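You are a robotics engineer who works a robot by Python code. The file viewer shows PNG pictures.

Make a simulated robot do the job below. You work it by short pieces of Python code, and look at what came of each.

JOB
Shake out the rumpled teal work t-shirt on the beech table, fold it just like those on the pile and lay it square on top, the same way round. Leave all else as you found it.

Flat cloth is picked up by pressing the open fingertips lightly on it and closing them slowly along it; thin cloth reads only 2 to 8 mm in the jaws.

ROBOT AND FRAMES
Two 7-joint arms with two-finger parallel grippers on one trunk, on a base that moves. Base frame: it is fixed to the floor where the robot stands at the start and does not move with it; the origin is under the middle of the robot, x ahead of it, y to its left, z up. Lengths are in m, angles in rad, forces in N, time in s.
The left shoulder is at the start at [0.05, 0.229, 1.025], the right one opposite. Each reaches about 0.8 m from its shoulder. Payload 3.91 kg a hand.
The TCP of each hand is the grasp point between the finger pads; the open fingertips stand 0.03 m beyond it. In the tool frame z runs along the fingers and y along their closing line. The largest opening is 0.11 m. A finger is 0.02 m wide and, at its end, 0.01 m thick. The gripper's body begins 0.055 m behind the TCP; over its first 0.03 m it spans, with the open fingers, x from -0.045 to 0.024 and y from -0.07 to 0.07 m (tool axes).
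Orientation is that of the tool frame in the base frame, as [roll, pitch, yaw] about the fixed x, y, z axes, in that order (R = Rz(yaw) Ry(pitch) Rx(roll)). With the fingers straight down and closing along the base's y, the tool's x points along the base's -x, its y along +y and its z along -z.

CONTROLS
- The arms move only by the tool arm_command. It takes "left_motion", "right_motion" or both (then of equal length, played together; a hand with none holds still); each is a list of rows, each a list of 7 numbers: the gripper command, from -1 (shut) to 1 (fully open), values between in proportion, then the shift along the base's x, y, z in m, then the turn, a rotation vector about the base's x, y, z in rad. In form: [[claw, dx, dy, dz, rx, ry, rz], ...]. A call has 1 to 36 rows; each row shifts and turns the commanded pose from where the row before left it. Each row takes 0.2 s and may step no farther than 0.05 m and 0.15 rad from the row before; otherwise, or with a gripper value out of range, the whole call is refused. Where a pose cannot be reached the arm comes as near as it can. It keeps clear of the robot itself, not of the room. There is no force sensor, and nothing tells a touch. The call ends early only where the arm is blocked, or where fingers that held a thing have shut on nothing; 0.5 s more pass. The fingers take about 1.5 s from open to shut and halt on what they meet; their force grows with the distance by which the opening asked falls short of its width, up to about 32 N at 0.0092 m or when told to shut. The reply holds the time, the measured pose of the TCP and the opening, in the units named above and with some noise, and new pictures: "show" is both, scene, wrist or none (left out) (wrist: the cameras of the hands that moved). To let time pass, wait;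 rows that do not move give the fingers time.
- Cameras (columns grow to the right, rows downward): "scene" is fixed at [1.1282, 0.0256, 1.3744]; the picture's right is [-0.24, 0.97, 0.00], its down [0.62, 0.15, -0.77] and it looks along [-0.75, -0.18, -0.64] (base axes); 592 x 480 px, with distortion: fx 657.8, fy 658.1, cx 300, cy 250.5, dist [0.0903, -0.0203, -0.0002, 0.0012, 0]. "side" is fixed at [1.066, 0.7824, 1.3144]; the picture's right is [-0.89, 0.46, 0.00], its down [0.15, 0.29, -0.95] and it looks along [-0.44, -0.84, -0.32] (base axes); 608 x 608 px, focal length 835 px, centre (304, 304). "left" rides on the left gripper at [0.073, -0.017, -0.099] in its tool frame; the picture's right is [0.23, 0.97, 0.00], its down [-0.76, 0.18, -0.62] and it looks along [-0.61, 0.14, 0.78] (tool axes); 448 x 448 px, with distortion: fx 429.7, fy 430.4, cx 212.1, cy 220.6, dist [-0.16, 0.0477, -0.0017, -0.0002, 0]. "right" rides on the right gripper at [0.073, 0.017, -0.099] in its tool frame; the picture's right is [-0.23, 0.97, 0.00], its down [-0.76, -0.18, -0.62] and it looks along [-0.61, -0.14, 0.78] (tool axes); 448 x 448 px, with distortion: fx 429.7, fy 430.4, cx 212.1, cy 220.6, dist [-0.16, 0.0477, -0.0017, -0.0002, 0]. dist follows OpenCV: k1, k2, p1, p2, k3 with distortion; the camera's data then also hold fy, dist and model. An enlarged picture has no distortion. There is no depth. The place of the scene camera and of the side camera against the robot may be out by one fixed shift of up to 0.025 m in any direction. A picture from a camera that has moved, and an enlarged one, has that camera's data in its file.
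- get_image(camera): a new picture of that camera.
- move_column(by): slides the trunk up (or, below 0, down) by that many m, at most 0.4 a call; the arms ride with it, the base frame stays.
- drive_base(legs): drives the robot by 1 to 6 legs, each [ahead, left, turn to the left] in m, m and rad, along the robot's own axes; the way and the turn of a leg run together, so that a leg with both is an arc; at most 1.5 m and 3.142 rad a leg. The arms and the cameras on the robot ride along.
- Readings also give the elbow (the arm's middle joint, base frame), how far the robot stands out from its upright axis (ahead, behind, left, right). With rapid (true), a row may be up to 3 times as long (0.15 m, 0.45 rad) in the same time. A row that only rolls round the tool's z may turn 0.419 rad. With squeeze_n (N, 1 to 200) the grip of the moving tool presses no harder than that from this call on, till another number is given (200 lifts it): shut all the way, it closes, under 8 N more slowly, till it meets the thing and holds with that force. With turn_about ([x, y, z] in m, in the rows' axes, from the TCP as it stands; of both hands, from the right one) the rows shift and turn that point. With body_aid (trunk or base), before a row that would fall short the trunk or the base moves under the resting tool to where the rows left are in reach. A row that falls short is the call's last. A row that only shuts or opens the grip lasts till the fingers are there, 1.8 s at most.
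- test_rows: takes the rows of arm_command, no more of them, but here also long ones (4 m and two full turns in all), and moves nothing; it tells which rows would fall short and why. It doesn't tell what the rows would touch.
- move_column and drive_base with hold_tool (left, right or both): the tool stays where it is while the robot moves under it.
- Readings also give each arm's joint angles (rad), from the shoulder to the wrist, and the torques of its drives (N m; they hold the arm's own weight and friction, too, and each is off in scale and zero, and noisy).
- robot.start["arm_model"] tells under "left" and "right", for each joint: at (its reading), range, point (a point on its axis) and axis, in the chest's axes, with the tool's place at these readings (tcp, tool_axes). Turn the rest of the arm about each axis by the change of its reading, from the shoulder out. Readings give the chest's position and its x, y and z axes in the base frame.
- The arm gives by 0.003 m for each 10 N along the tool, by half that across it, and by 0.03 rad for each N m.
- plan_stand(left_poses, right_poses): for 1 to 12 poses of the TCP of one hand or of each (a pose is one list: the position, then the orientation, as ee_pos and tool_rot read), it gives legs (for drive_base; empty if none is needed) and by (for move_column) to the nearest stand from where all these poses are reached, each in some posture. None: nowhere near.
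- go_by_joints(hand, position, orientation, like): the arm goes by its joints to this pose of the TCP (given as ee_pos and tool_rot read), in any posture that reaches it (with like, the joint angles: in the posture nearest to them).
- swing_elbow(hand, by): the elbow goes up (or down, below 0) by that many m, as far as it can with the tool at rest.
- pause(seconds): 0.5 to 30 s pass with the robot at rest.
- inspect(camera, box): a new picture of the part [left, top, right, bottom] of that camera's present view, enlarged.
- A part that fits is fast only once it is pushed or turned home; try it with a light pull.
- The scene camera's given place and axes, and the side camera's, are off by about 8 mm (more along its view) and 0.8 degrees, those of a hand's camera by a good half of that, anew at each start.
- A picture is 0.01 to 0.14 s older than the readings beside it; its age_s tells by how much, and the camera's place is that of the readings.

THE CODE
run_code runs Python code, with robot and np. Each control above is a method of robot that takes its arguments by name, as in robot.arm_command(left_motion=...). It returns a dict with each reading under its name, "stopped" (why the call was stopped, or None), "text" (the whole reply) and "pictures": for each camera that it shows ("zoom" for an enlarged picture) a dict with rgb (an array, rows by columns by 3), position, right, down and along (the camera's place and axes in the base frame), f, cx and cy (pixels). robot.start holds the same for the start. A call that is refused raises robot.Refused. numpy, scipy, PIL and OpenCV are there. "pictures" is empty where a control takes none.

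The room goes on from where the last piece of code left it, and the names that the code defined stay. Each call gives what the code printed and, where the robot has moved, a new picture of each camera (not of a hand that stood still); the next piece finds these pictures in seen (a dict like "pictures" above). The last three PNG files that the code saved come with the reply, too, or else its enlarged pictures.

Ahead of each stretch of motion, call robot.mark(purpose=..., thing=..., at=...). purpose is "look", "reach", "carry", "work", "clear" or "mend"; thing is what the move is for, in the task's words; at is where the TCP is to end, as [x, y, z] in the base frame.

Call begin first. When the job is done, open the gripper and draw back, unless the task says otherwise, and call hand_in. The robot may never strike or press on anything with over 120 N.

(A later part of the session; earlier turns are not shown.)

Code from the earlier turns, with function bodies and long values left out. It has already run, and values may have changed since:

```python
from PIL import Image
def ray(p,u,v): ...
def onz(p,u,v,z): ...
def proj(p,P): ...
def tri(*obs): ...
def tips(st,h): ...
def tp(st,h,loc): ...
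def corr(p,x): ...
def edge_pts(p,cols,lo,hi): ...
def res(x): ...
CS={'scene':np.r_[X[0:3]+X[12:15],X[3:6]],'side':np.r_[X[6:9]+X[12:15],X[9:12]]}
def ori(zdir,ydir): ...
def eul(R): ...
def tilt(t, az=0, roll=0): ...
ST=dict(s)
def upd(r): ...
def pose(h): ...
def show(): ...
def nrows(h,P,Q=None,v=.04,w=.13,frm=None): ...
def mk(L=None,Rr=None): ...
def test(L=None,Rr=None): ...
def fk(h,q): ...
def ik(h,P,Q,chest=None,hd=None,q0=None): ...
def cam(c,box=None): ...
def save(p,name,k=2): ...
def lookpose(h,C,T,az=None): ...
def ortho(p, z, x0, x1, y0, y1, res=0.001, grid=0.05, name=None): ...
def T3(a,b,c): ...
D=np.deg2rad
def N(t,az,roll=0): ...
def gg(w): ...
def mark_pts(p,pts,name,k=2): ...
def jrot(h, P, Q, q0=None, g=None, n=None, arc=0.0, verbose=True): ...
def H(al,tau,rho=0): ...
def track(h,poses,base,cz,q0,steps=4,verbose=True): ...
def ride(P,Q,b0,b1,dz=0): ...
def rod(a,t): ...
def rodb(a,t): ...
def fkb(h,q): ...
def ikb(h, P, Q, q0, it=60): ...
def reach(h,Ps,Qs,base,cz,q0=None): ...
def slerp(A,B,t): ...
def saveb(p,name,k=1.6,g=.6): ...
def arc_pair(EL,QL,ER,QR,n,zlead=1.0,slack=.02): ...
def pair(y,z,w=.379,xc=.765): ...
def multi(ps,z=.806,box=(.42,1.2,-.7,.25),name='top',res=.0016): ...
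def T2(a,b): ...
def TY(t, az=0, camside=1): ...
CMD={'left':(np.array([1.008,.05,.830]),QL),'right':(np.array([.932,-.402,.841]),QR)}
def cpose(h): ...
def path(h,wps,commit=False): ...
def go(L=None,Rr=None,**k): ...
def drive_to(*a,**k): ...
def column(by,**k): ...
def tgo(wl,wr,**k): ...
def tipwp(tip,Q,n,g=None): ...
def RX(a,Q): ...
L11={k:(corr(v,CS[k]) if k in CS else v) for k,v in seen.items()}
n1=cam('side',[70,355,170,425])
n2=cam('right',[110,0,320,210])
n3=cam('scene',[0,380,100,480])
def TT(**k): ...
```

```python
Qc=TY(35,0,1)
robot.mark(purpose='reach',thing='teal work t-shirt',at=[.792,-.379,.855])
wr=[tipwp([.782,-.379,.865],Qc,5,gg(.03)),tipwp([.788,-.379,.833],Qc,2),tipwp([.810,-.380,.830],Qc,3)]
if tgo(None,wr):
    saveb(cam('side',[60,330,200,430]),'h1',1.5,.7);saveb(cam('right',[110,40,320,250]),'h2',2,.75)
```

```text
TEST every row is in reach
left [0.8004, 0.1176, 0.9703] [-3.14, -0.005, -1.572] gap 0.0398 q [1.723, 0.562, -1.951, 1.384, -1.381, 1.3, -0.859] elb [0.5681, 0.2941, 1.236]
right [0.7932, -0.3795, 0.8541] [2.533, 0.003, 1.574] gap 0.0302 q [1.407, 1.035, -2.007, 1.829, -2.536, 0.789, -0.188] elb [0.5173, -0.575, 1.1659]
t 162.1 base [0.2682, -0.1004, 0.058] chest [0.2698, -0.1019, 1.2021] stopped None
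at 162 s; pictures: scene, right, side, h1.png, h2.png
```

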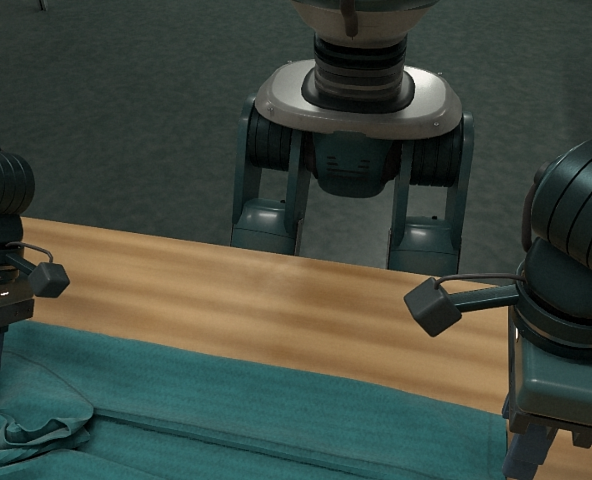

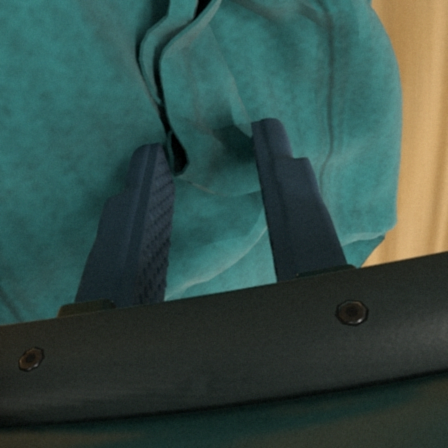

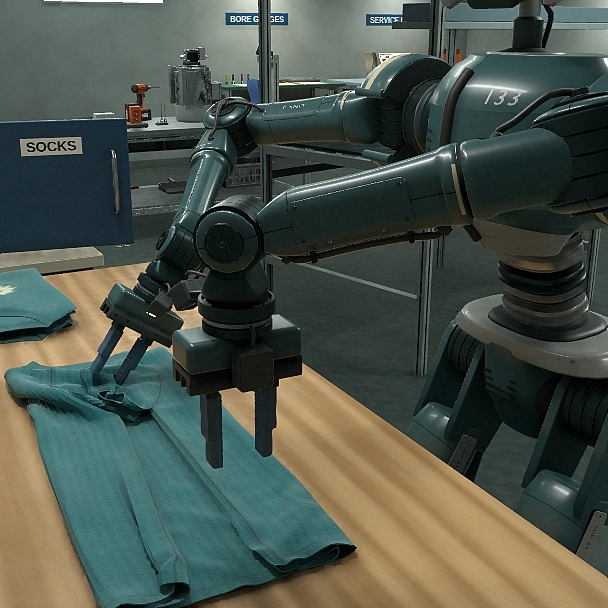

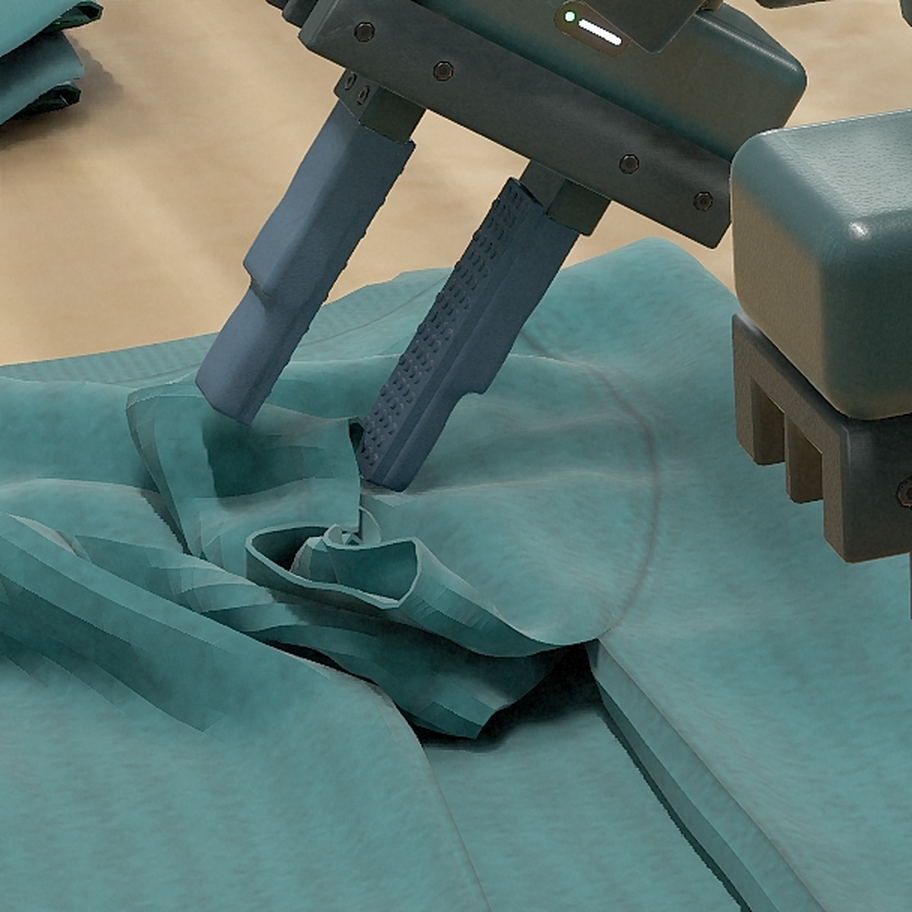

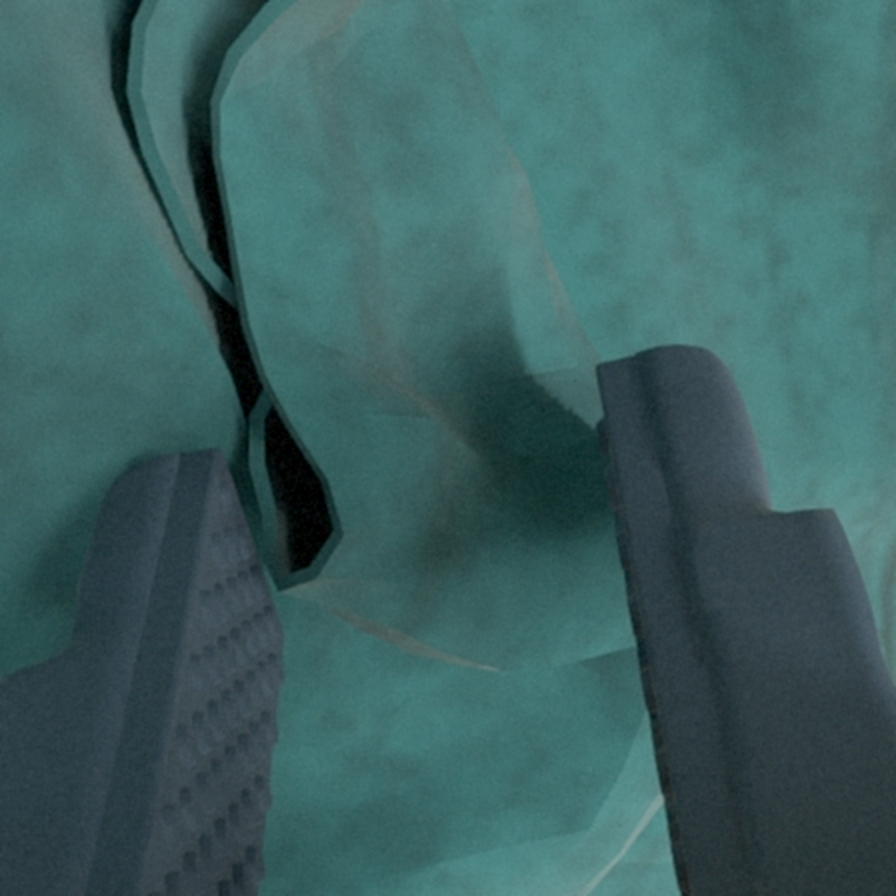

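```python
go(None,[tipwp([.816,-.378,.828],Qc,1),tipwp([.809,-.378,.823],Qc,5,-1),(None,None,-1,1)]);print(ST['right_finger_gap'])
robot.mark(purpose='work',thing='teal work t-shirt',at=[.875,-.385,.86])
if tgo(None,[tipwp([.82,-.38,.86],TY(25,0,1),3)]):
    saveb(cam('side',[60,330,200,430]),'h1',1.5,.7)
```

```text
0.0025
TEST every row is in reach
left [0.8002, 0.1179, 0.9692] [-3.14, -0.004, -1.574] gap 0.0398 q [1.723, 0.562, -1.951, 1.384, -1.381, 1.302, -0.859] elb [0.5681, 0.2939, 1.2351]
right [0.8077, -0.3798, 0.8864] [2.71, 0.003, 1.573] gap 0.0025 q [1.581, 0.983, -2.047, 1.744, -2.073, 0.859, -0.499] elb [0.5341, -0.5649, 1.1929]
t 164.8 base [0.2682, -0.1004, 0.058] chest [0.2697, -0.1017, 1.2004] stopped None
at 165 s; pictures: scene, right, side, h1.png
```

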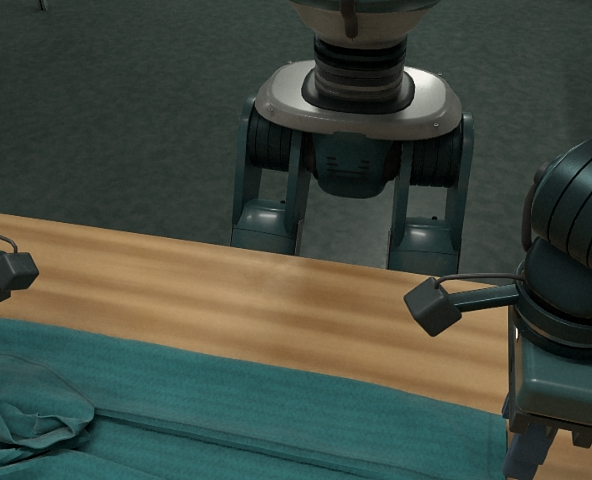

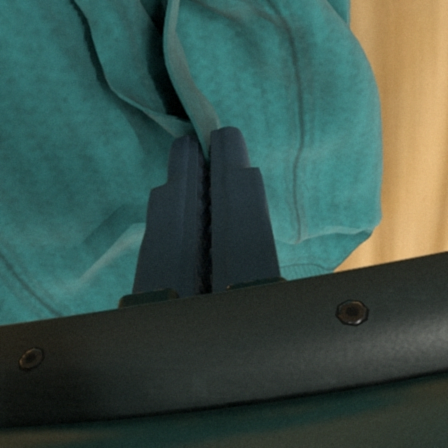

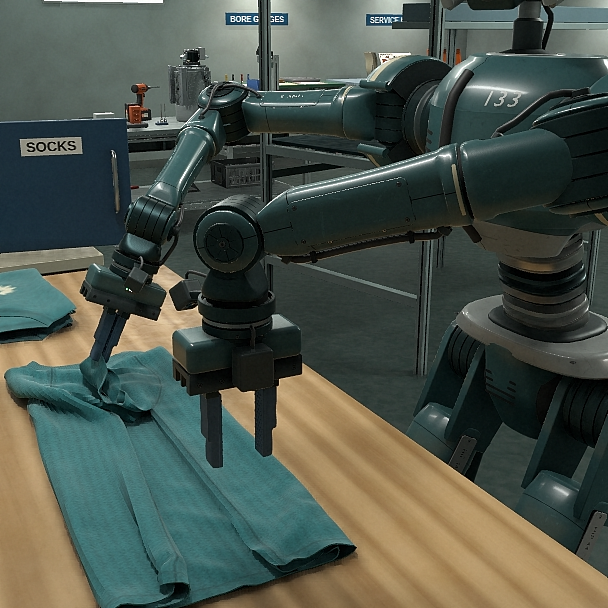

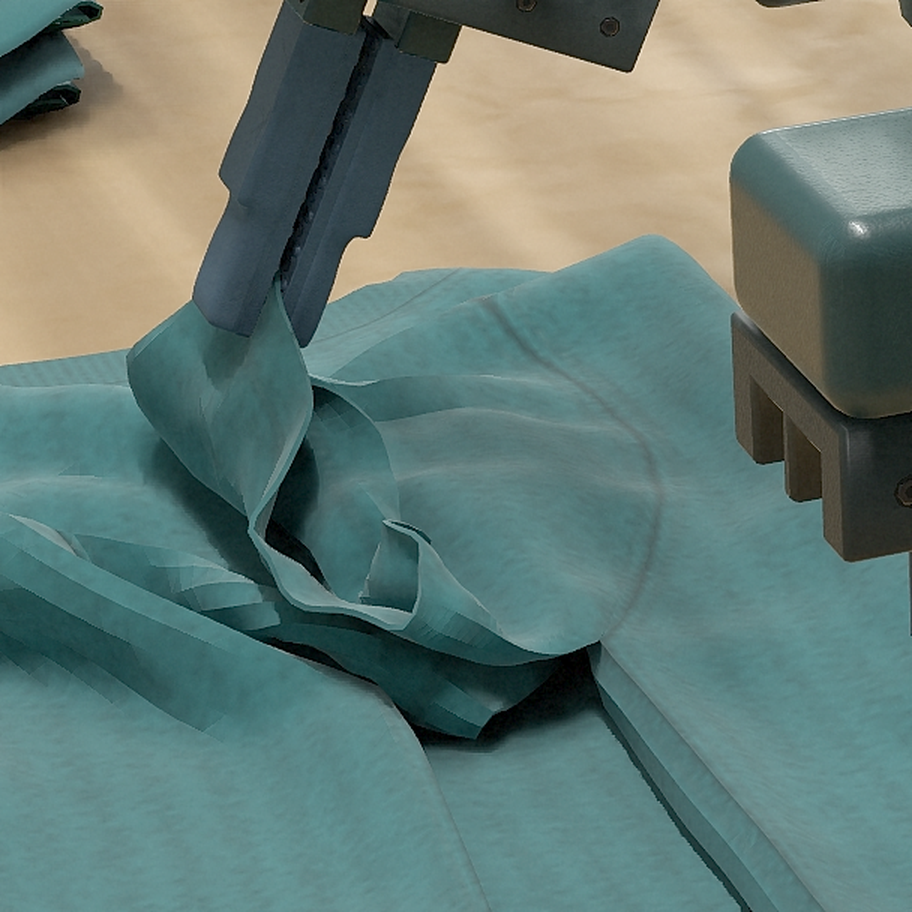

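```python
wr=[tipwp([.855,-.384,.868],TY(10,0,1),3),tipwp([.88,-.385,.848],TY(-2,0,1),3),tipwp([.888,-.385,.834],TY(-6,0,1),2),(None,None,gg(.018),1),(None,None,None,1),tipwp([.902,-.385,.865],TY(0,0,1),2,gg(.02)),tipwp([.86,-.35,.97],TY(10,0,1),4,gg(.045))]
if tgo(None,wr):
    saveb(cam('side',[0,330,200,450]),'h1',1.7,.7)
```

```text
TEST every row is in reach
left [0.8001, 0.1177, 0.9701] [-3.14, -0.005, -1.574] gap 0.0398 q [1.721, 0.56, -1.951, 1.384, -1.381, 1.299, -0.859] elb [0.5681, 0.294, 1.236]
right [0.8543, -0.3497, 0.999] [2.967, -0.002, 1.568] gap 0.0445 q [1.772, 0.768, -1.939, 1.417, -1.503, 1.232, -0.874] elb [0.577, -0.516, 1.2429]
t 169.1 base [0.2682, -0.1004, 0.058] chest [0.2699, -0.1018, 1.2028] stopped None
at 169 s; pictures: scene, right, side, h1.png
```

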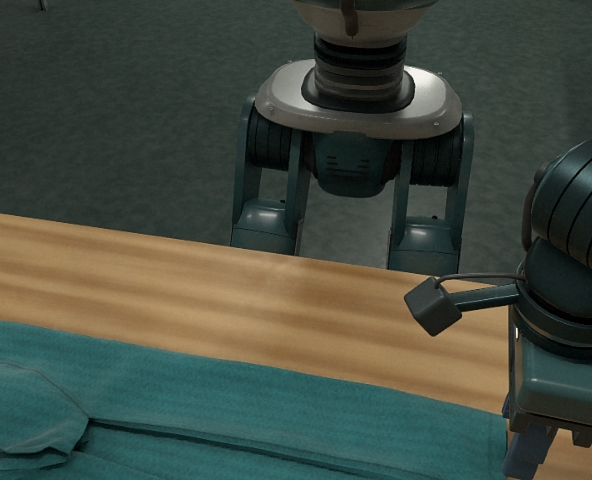

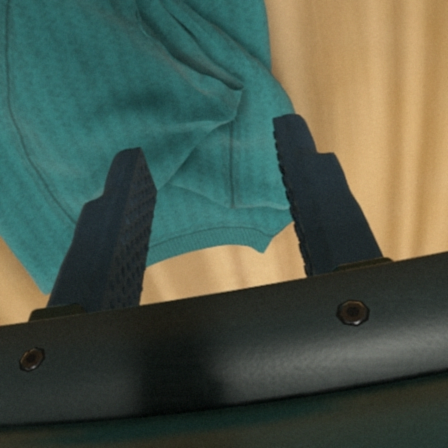

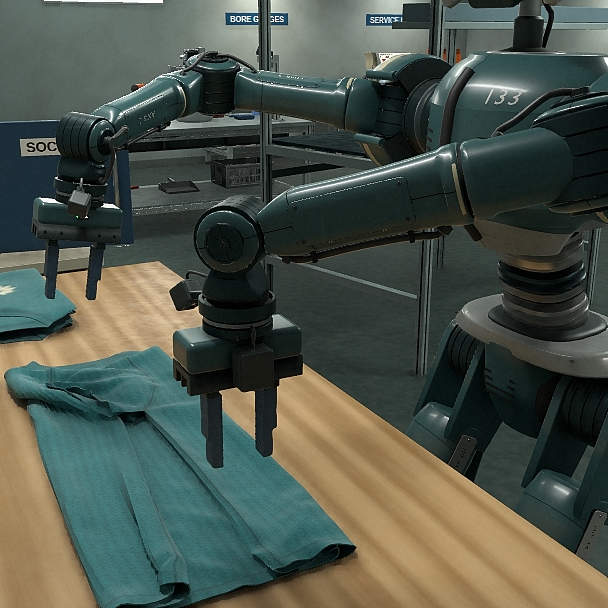

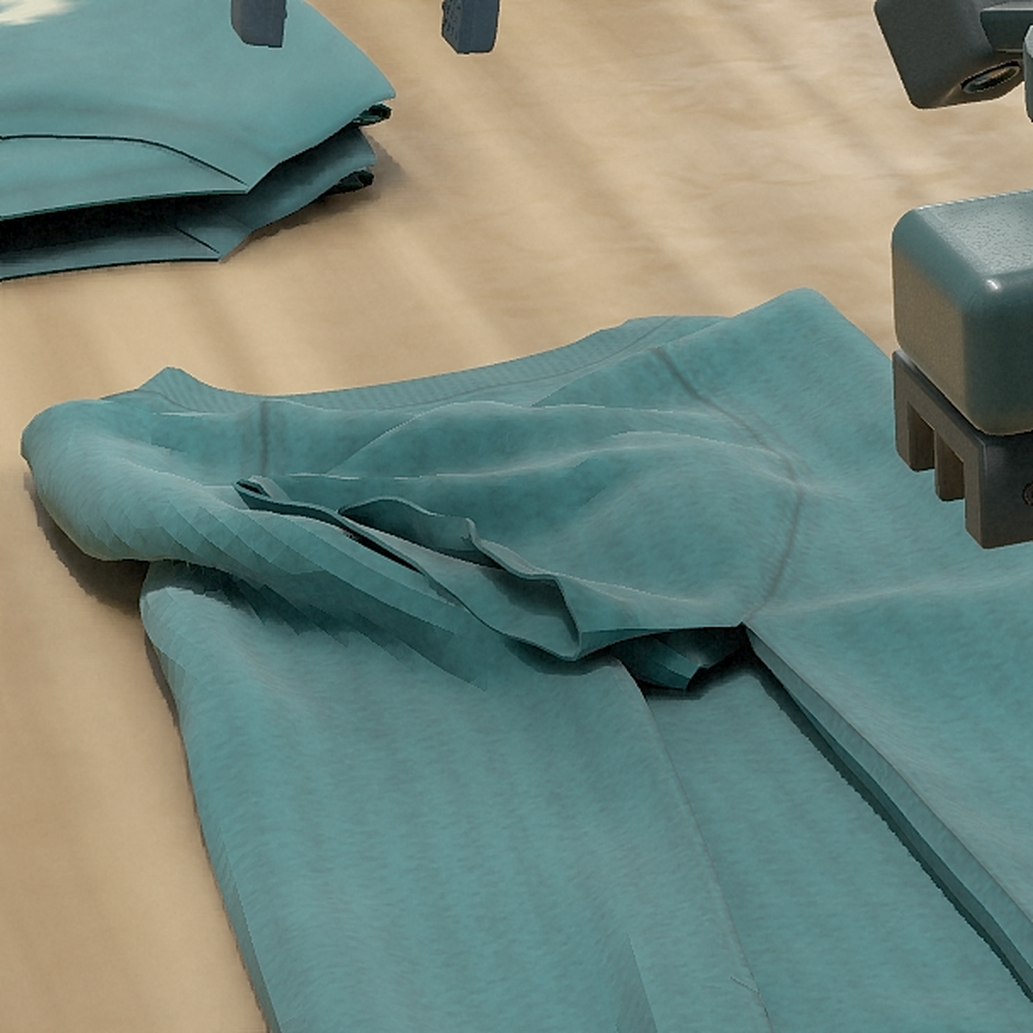

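```python
L12={k:(corr(v,CS[k]) if k in CS else v) for k,v in seen.items()}
multi([L12[k] for k in('right','side')],z=.81,box=(.62,1.0,-.6,-.2),res=.0007)
ys=np.arange(-.4,.41,.05);print(ys.round(2))
for cz in(1.2,1.1):
 for hd,bx in((3,.33),(-10,.33),(-20,.325)):
  print('cz',cz,'heading',hd)
  for h,x in(('left',.905),('right',.70)):
    o=''
    for z,tau in((.83,8),(1.02,-10),(.86,-40),(.84,-10)):
        q,e,d,el=reach(h,[[x,y,z] for y in ys],[H(0,tau,0)]*len(ys),[bx,0,D(hd)],cz)
        o+=' '+''.join('#' if (a<.003 and b>0) else('c' if a<.003 else '.') for a,b in zip(e,d))
    print('  %5s'%h,o)
```

```text
[-0.4  -0.35 -0.3  -0.25 -0.2  -0.15 -0.1  -0.05 -0.    0.05  0.1   0.15
  0.2   0.25  0.3   0.35  0.4 ]
cz 1.2 heading 3
   left  ........######### ........######### ...........###### .........########
  right  ############..... #############.... ###############.. #############....
cz 1.2 heading -10
   left  ......########### ......########### .........######## .......##########
  right  ###########...... ############..... ##############... ############.....
cz 1.2 heading -20
   left  .....############ .....############ ........######### ......###########
  right  #########........ ###########...... ############..... ###########......
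cz 1.1 heading 3
   left  .......########## ........######### ..........####### ........#########
  right  ############..... #############.... ###############.. #############....
cz 1.1 heading -10
   left  .....############ ......########### ........######### ......###########
  right  ###########...... ############..... ##############... ############.....
cz 1.1 heading -20
   left  ....############# .....############ .......########## .....############
  right  #########........ ###########...... ############..... ###########......
at 169 s; pictures: top.png
```

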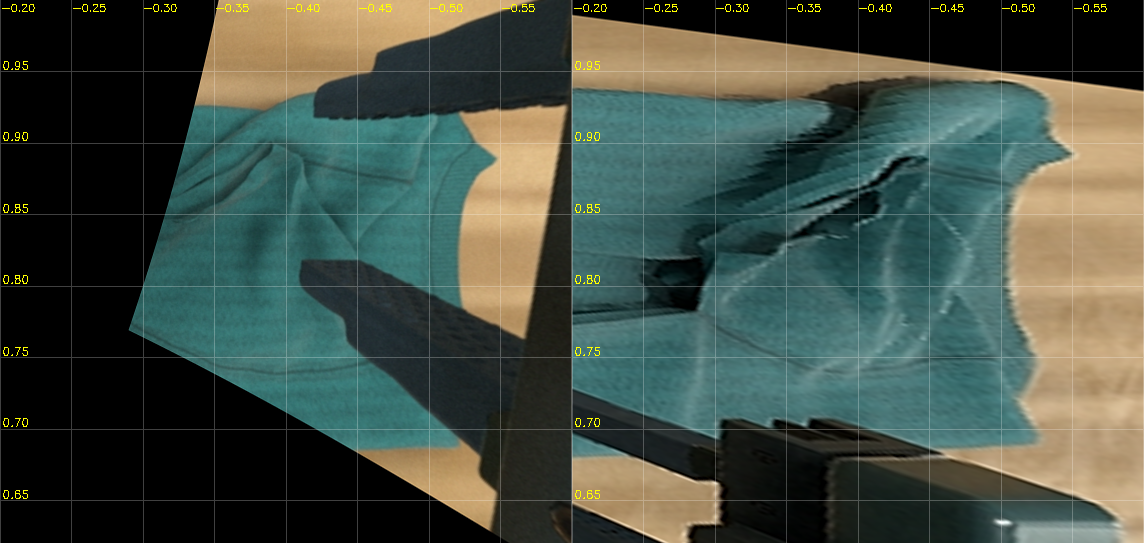

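```python
robot.mark(purpose='reach',thing='teal work t-shirt',at=[.905,.125,.83])
drive_to(.325,.025,D(-10));column(-.04)
QL=H(0,8,0);QR=H(0,8,0)
aL=np.array([.903,.13,.895]);aR=np.array([.70,.132,.895])
print(pose('left')[0],pose('right')[0])
n=12
tgo([([.915,.14,.93],H(-40,4,0),gg(.04),7),(aL,QL,gg(.042),5)],[([.74,0,.94],H(40,0,0),gg(.04),7),(aR,QR,gg(.042),5)])
```

```text
[0.8942 0.1159 0.9309] [ 0.8378 -0.3511  0.959 ]
TEST every row is in reach
Traceback (most recent call last):
  File "code88", line 8, in <module>
    tgo([([.915,.14,.93],H(-40,4,0),gg(.04),7),(aL,QL,gg(.042),5)],[([.74,0,.94],H(40,0,0),gg(.04),7),(aR,QR,gg(.042),5)])
    ~~~^^^^^^^^^^^^^^^^^^^^^^^^^^^^^^^^^^^^^^^^^^^^^^^^^^^^^^^^^^^^^^^^^^^^^^^^^^^^^^^^^^^^^^^^^^^^^^^^^^^^^^^^^^^^^^^^^^^
  File "code61", line 32, in tgo
    if 'short' not in t['text']: go(wl,wr,**k);show();return True
                                 ~~^^^^^^^^^^^
  File "code61", line 18, in go
    r=upd(robot.arm_command(**part,**k))
          ~~~~~~~~~~~~~~~~~^^^^^^^^^^^^
Refused: row 1 steps farther than a row can; nothing moved
at 172 s; pictures: scene, right, left, side
```

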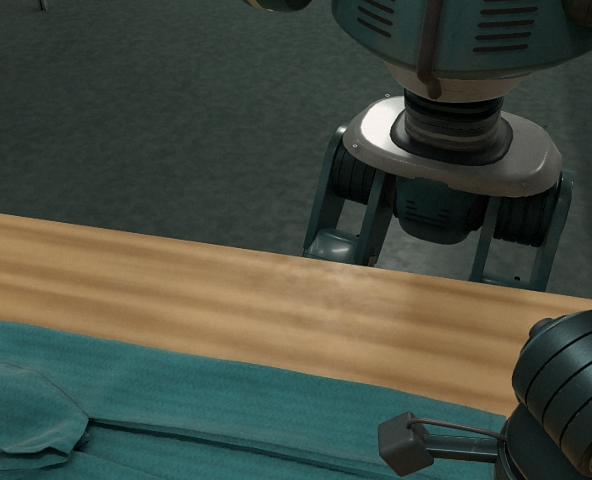

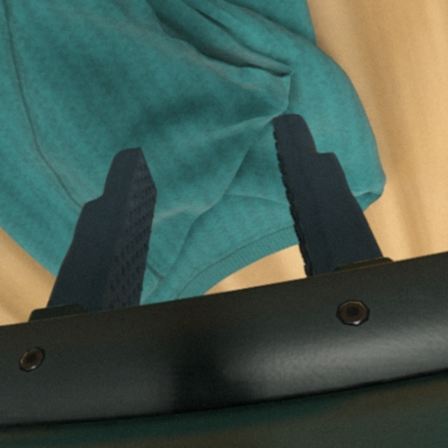

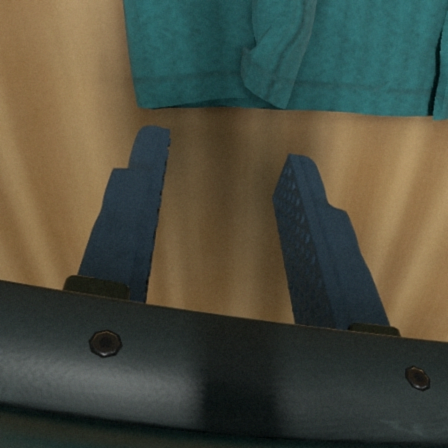

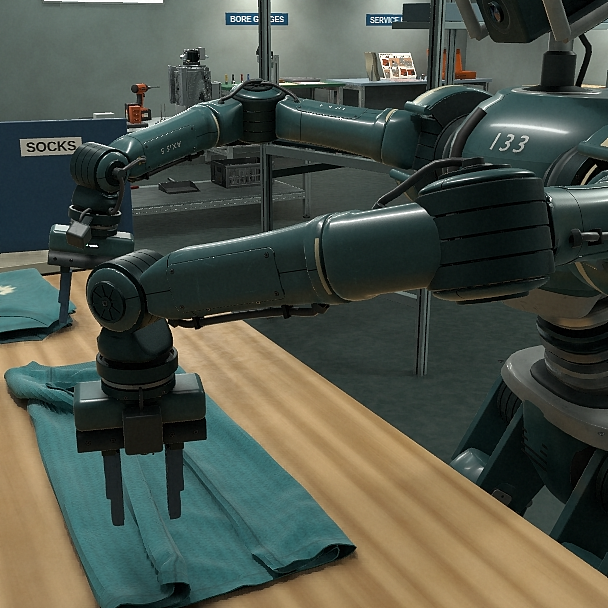

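```python
QR=H(0,4,0)
tgo([([.915,.14,.93],H(-40,4,0),gg(.04),9),(aL,QL,gg(.042),6)],[([.74,0,.94],H(40,0,0),gg(.04),9),(aR,QR,gg(.042),6)])
```

```text
TEST every row is in reach
left [0.9032, 0.1309, 0.8944] [3.0, 0.002, 0.004] gap 0.0428 q [1.684, 0.62, -2.025, 1.356, -1.285, 1.11, 0.826] elb [0.705, 0.3591, 1.1839]
right [0.6994, 0.1322, 0.8944] [3.074, 0.004, 0.006] gap 0.0414 q [1.644, -0.356, -1.909, 1.281, -1.401, 1.312, 1.415] elb [0.6369, -0.134, 1.1771]
t 175.4 base [0.3229, 0.0279, -0.18] chest [0.3271, 0.027, 1.1628] stopped None
at 175 s; pictures: scene, right, left, side
```

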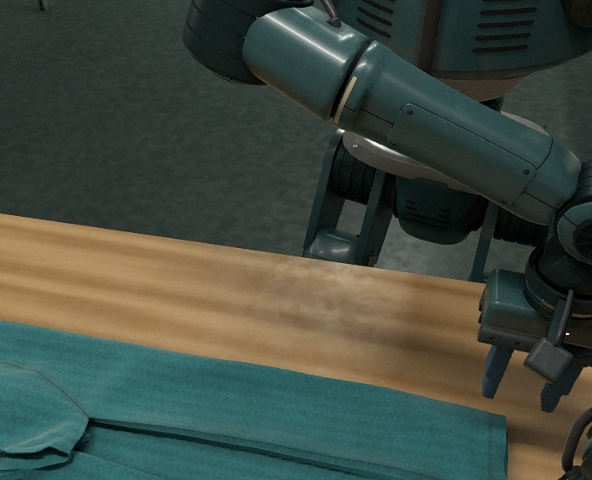

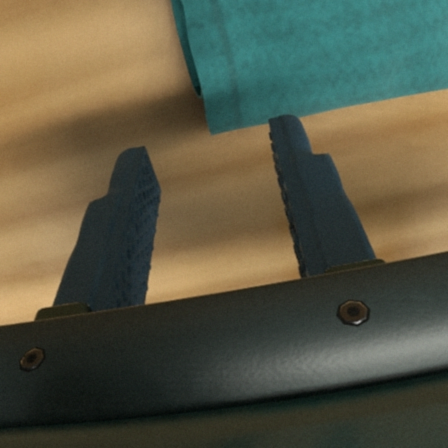

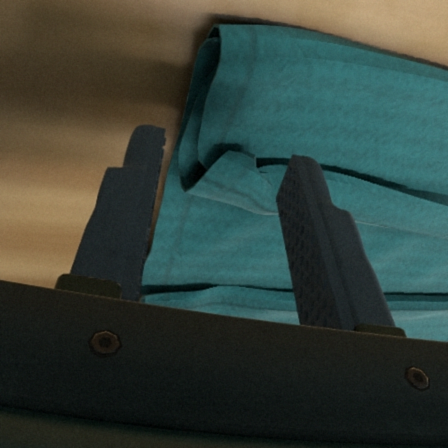

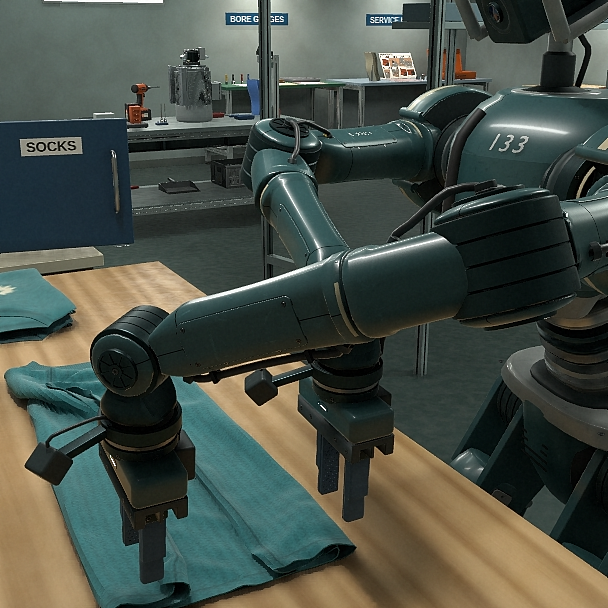

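```python
L13={k:(corr(v,CS[k]) if k in CS else v) for k,v in seen.items()}
a_=ortho(L13['left'],.806,.81,.97,.03,.19,res=.0003,grid=.02);b_=ortho(L13['right'],.806,.63,.79,.03,.19,res=.0003,grid=.02)
Image.fromarray((255*(np.hstack([a_[:530,:530],b_[:530,:530]])/255.)**.7).astype(np.uint8)).save('top.png')
```

```text
at 175 s; pictures: top.png
```

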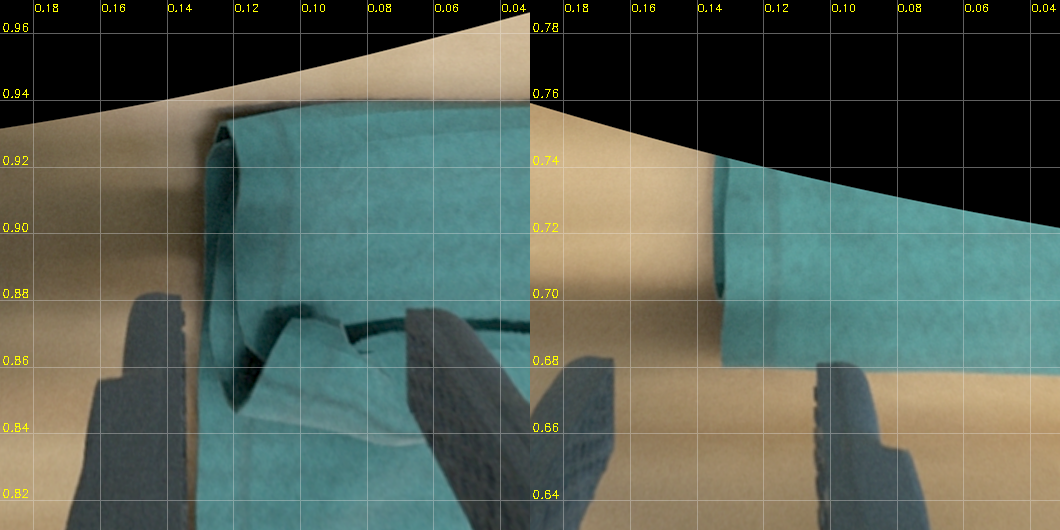

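```python
QR=H(0,6,0)
wl=[tipwp([.908,.115,.825],QL,3),tipwp([.908,.115,.8025],QL,2)];wr=[tipwp([.713,.122,.825],QR,3),tipwp([.713,.122,.8025],QR,2)]
if tgo(wl,wr):
    print(ST['left_joint torques'],ST['right_joint torques'],CMD['left'][0],CMD['right'][0])
    saveb(cam('side',[90,508,370,608]),'h1',1.9,.6)
```

```text
TEST every row is in reach
left [0.9083, 0.1194, 0.8367] [3.007, 0.002, 0.004] gap 0.0428 q [1.574, 0.529, -2.063, 1.234, -1.286, 1.016, 0.792] elb [0.714, 0.3332, 1.1541]
right [0.7131, 0.1261, 0.8324] [3.04, -0.005, 0.0] gap 0.0414 q [1.47, -0.387, -1.967, 1.138, -1.532, 1.307, 1.361] elb [0.633, -0.1242, 1.1259]
t 177.4 base [0.3229, 0.0279, -0.18] chest [0.3261, 0.0268, 1.1622] stopped None
[11.4, 0.07, 3.86, -2.12, -0.25, -0.7, -0.08] [12.2, -1.19, 5.28, -0.21, -0.13, 0.03, 0.05] [0.908  0.1192 0.8322] [0.713  0.1251 0.8323]
at 178 s; pictures: scene, right, left, side, h1.png
```

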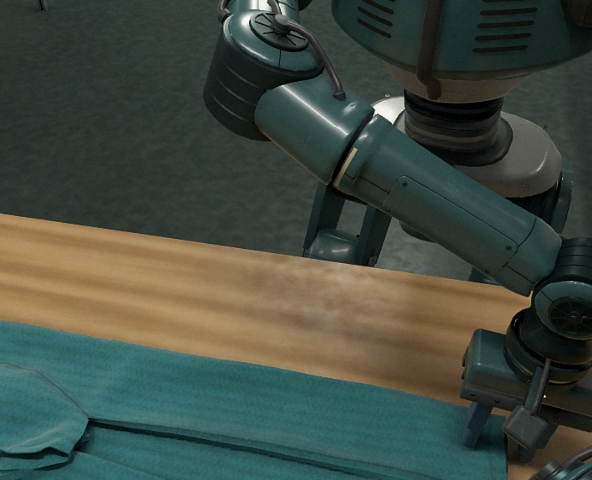

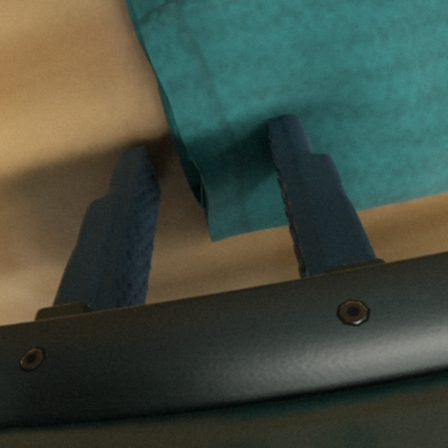

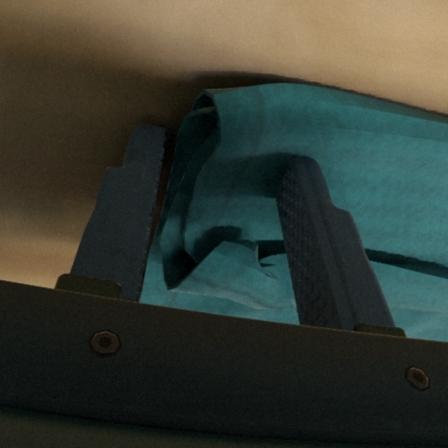

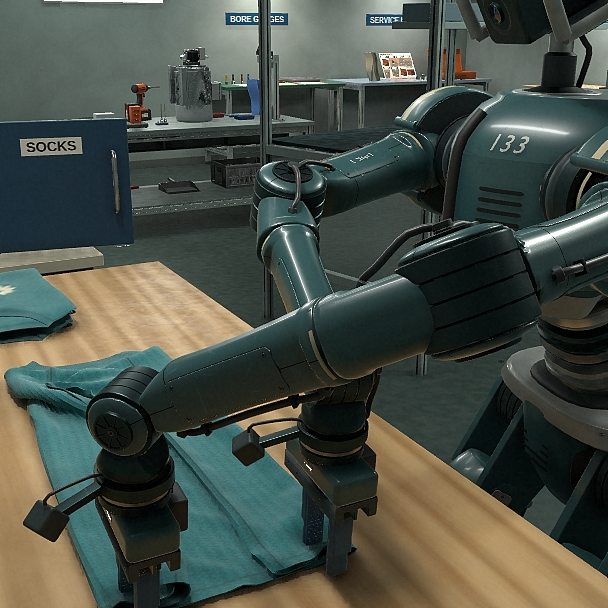

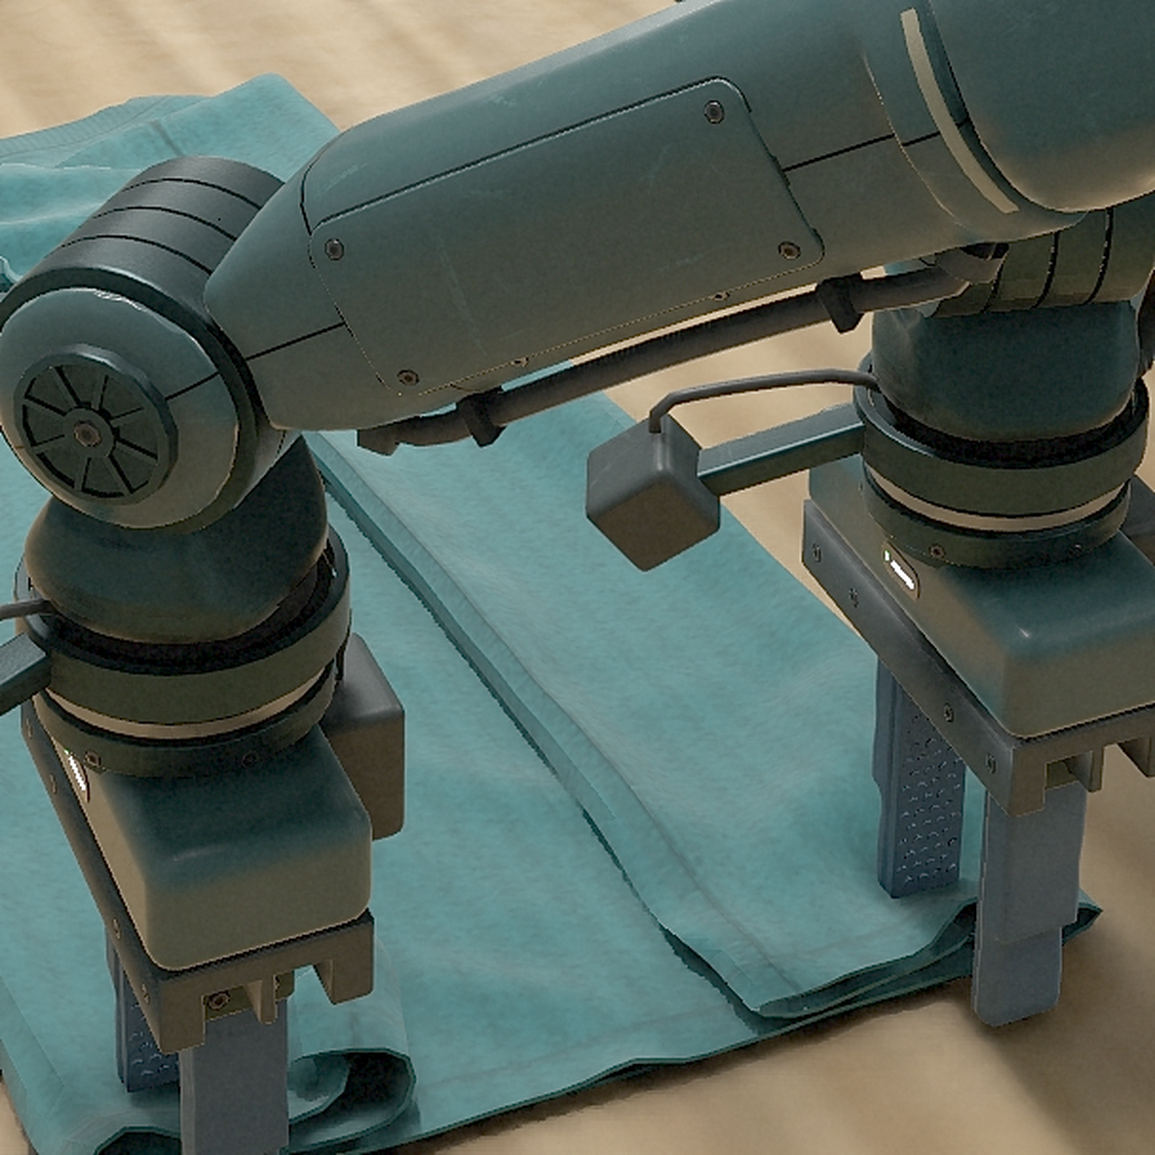

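```python
go(None,[tipwp([.713,.122,.7985],QR,2)]);print(ST['right_ee_pos'],ST['right_joint torques'])
go([tipwp([.908,.101,.8025],QL,7,-1),(None,None,-1,1)],[tipwp([.713,.108,.7985],QR,7,-1),(None,None,-1,1)]);show()
robot.mark(purpose='work',thing='teal work t-shirt',at=[.908,-.15,1.06])
if min(ST['left_finger_gap'],ST['right_finger_gap'])>.002:
    tgo([tipwp([.908,.095,.83],QL,2),tipwp([.908,.06,.885],H(0,2,0),3)],[tipwp([.713,.101,.826],QR,2),tipwp([.713,.066,.881],H(0,-4,0),3)])
    saveb(cam('side',[60,420,370,608]),'h1',1.9,.6)
```

```text
[0.7132, 0.1262, 0.8306] [10.12, -1.18, 4.48, -0.44, -0.19, -0.43, 0.0]
left [0.908, 0.1057, 0.8355] [2.995, -0.003, -0.004] gap 0.0045 q [1.566, 0.504, -2.053, 1.223, -1.286, 1.007, 0.801] elb [0.7161, 0.3261, 1.1519]
right [0.7134, 0.113, 0.831] [3.038, -0.007, 0.003] gap 0.0076 q [1.48, -0.346, -1.97, 1.19, -1.541, 1.297, 1.372] elb [0.636, -0.1371, 1.128]
t 180.3 base [0.3229, 0.0279, -0.18] chest [0.3262, 0.027, 1.1622] stopped None
TEST every row is in reach
left [0.9079, 0.0612, 0.9149] [3.103, 0.002, -0.002] gap 0.0042 q [1.714, 0.377, -2.032, 1.21, -1.264, 1.215, 0.923] elb [0.723, 0.287, 1.1959]
right [0.7135, 0.0648, 0.9105] [-3.073, -0.002, 0.0] gap 0.0042 q [1.628, -0.038, -1.826, 1.559, -1.499, 1.25, 1.4] elb [0.645, -0.231, 1.1749]
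t 181.8 base [0.3228, 0.0279, -0.18] chest [0.3271, 0.0273, 1.1622] stopped None
at 182 s; pictures: scene, right, left, side, h1.png
```

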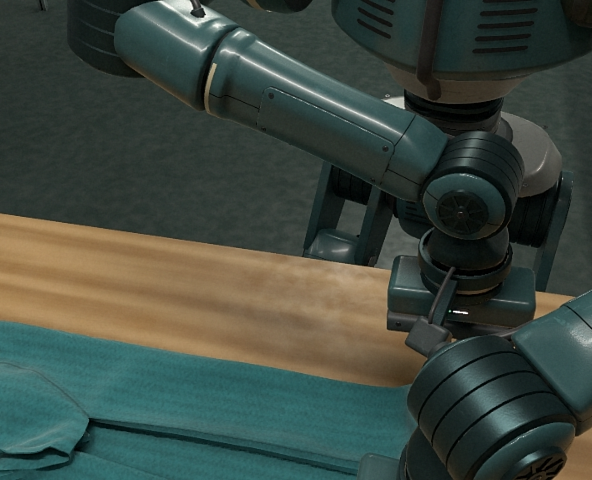

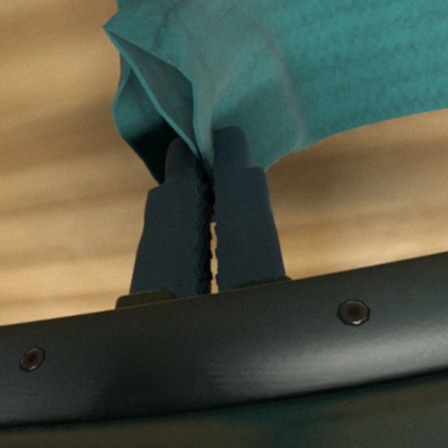

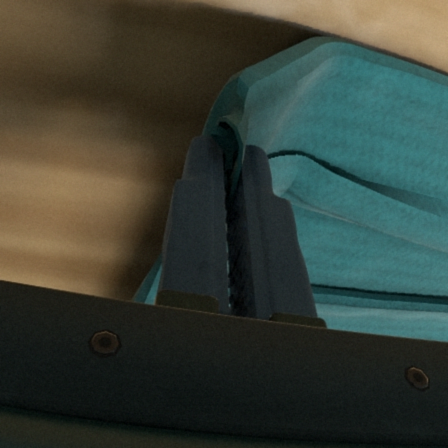

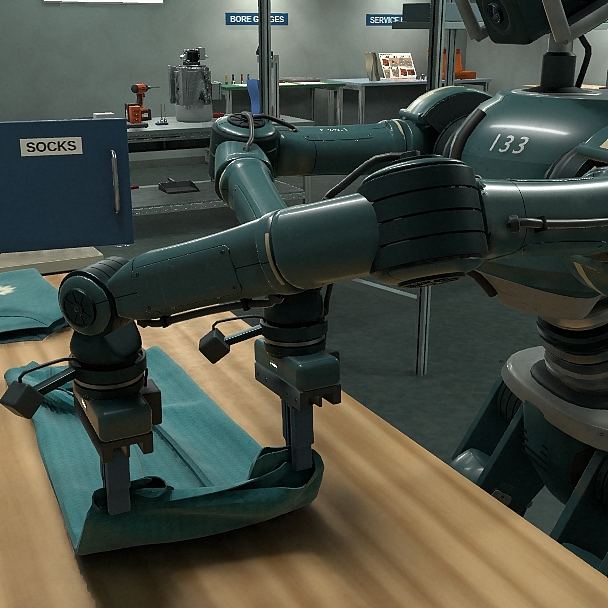

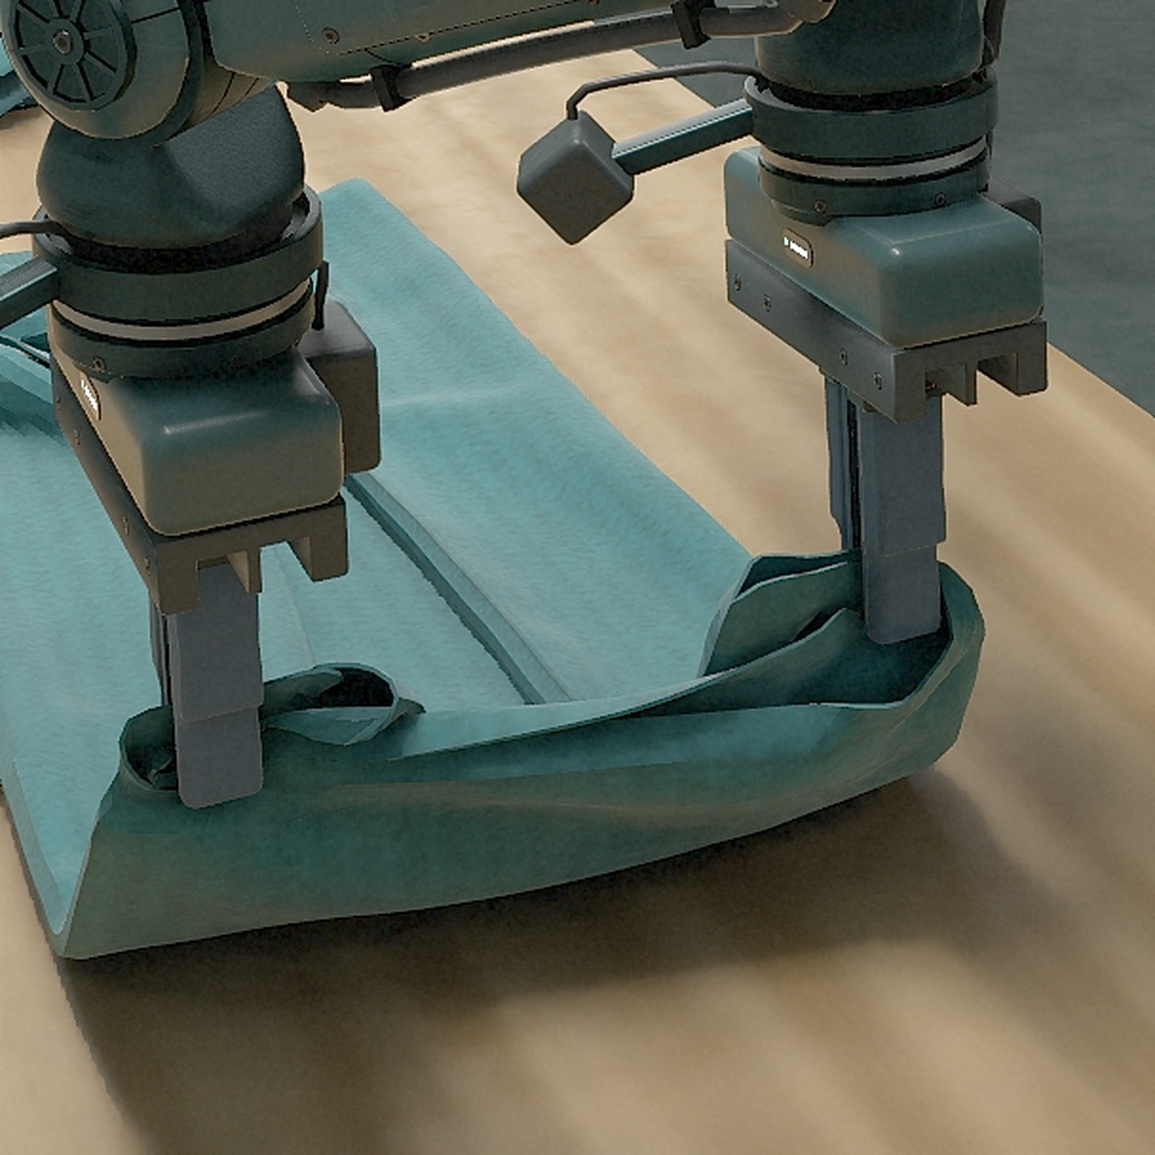

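```python
wl=[tipwp([.908,.0,.955],H(0,0,0),4),tipwp([.909,-.07,1.015],H(0,-3,6),4),tipwp([.91,-.145,1.045],H(0,-6,12),4)]
wr=[tipwp([.713,.006,.951],H(0,-14,0),4),tipwp([.713,-.064,1.011],H(0,-24,0),4),tipwp([.714,-.139,1.041],H(0,-32,0),4)]
tgo(wl,wr)
```

```text
TEST left hand would fall short: row 12 (row 12: joint 2 at its end (1 is at the shoulder); short by 0.008 m and 0.017 rad; the last pose is in reach with the trunk moved by 0.05 m; with body_aid the robot looks for a place from which the rows are in reach)
at 182 s; pictures: scene, side
```

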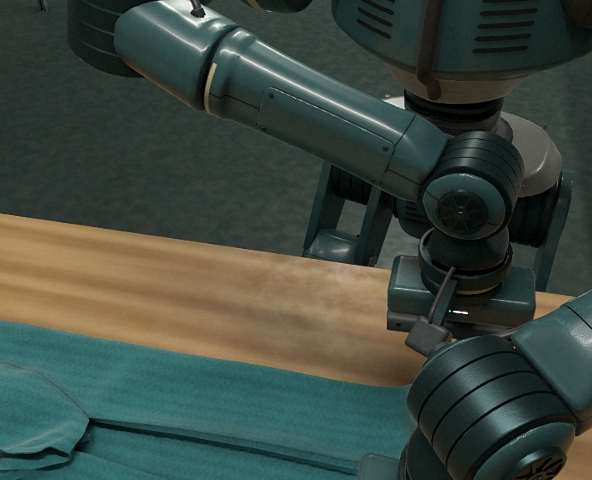

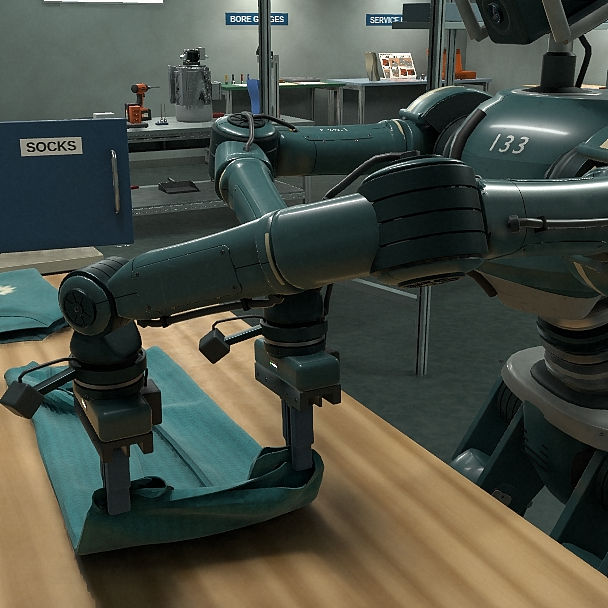

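```python
wl=[tipwp([.908,.0,.955],H(0,0,0),4),tipwp([.909,-.065,1.015],H(0,0,6),4),tipwp([.91,-.125,1.045],H(0,2,12),3)]
wr=[tipwp([.713,.006,.951],H(0,-14,0),4),tipwp([.713,-.059,1.011],H(0,-24,0),4),tipwp([.714,-.119,1.041],H(0,-32,0),3)]
if tgo(wl,wr):
    pl,Rl=pose('left');pr,Rr_=pose('right')
    for d in(.2,.26,.32): test([(pl+[0,d,0],None,None,10)],[(pr+[0,d,0],None,None,10)])
```

```text
TEST every row is in reach
left [0.9036, -0.1234, 1.0742] [3.102, -0.208, 0.003] gap 0.0042 q [1.897, -0.145, -1.904, 0.75, -1.234, 1.421, 1.028] elb [0.6909, 0.13, 1.2541]
right [0.7141, -0.1337, 1.0659] [-2.586, -0.002, 0.005] gap 0.0042 q [1.672, 0.826, -1.484, 1.911, -1.108, 1.26, 0.88] elb [0.518, -0.458, 1.1868]
t 185.1 base [0.3229, 0.0279, -0.18] chest [0.3272, 0.0272, 1.1625] stopped None
TEST every row is in reach
TEST every row is in reach
TEST every row is in reach
at 186 s; pictures: scene, right, left, side
```

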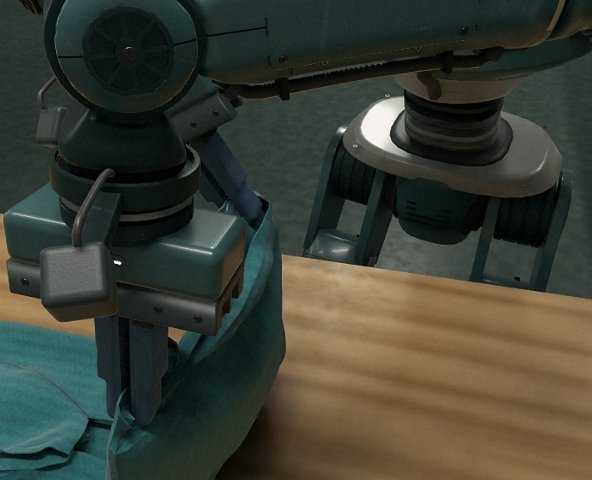

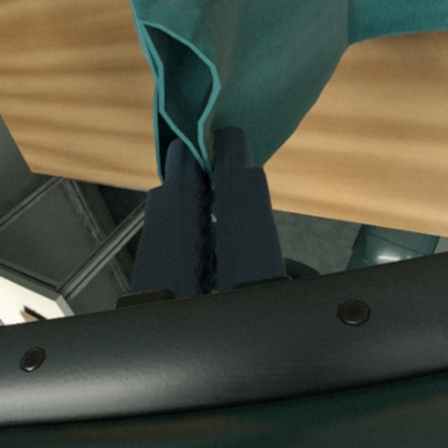

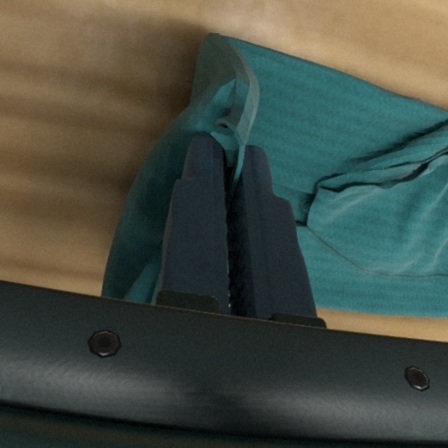

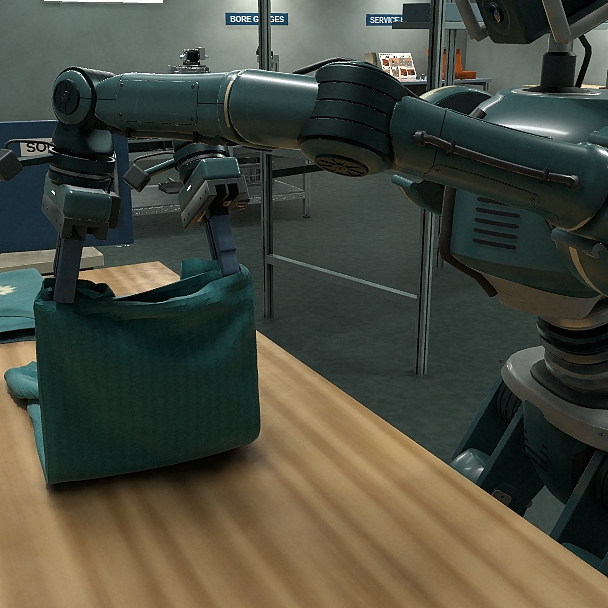

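```python
t=test([(pl+[0,.42,0],None,None,10)],[(pr+[0,.42,0],None,None,10)])
if 'short' not in t['text']:
    drive_to(.335,-.39,D(-10),hold_tool='both')
else:
    drive_to(.328,-.11,D(-10));drive_to(.338,-.42,D(-10),hold_tool='both')
show()
```

```text
TEST right hand would fall short: row 10 (row 10: joint 2 at its end (1 is at the shoulder); short by 0.015 m and 0.0 rad; no clear posture reaches the last pose from here; it does with the base 0.0 m ahead and 0.2 to the left; it does with the tool turned by [0.524, 0.0, 0.0] rad about the base axes; with body_aid the robot looks for a place from which the rows are in reach)
left [0.9085, -0.2667, 1.074] [3.101, -0.209, 0.005] gap 0.0042 q [2.084, 0.789, -2.0, 1.587, -1.358, 1.356, 0.906] elb [0.665, -0.0381, 1.268]
right [0.7188, -0.2768, 1.0653] [-2.581, -0.007, 0.007] gap 0.0042 q [1.754, -0.066, -1.553, 1.517, -1.292, 1.033, 1.375] elb [0.6509, -0.67, 1.2179]
t 194.6 base [0.3386, -0.4202, -0.181] chest [0.3368, -0.4232, 1.1618] stopped None
at 195 s; pictures: scene, right, left, side
```

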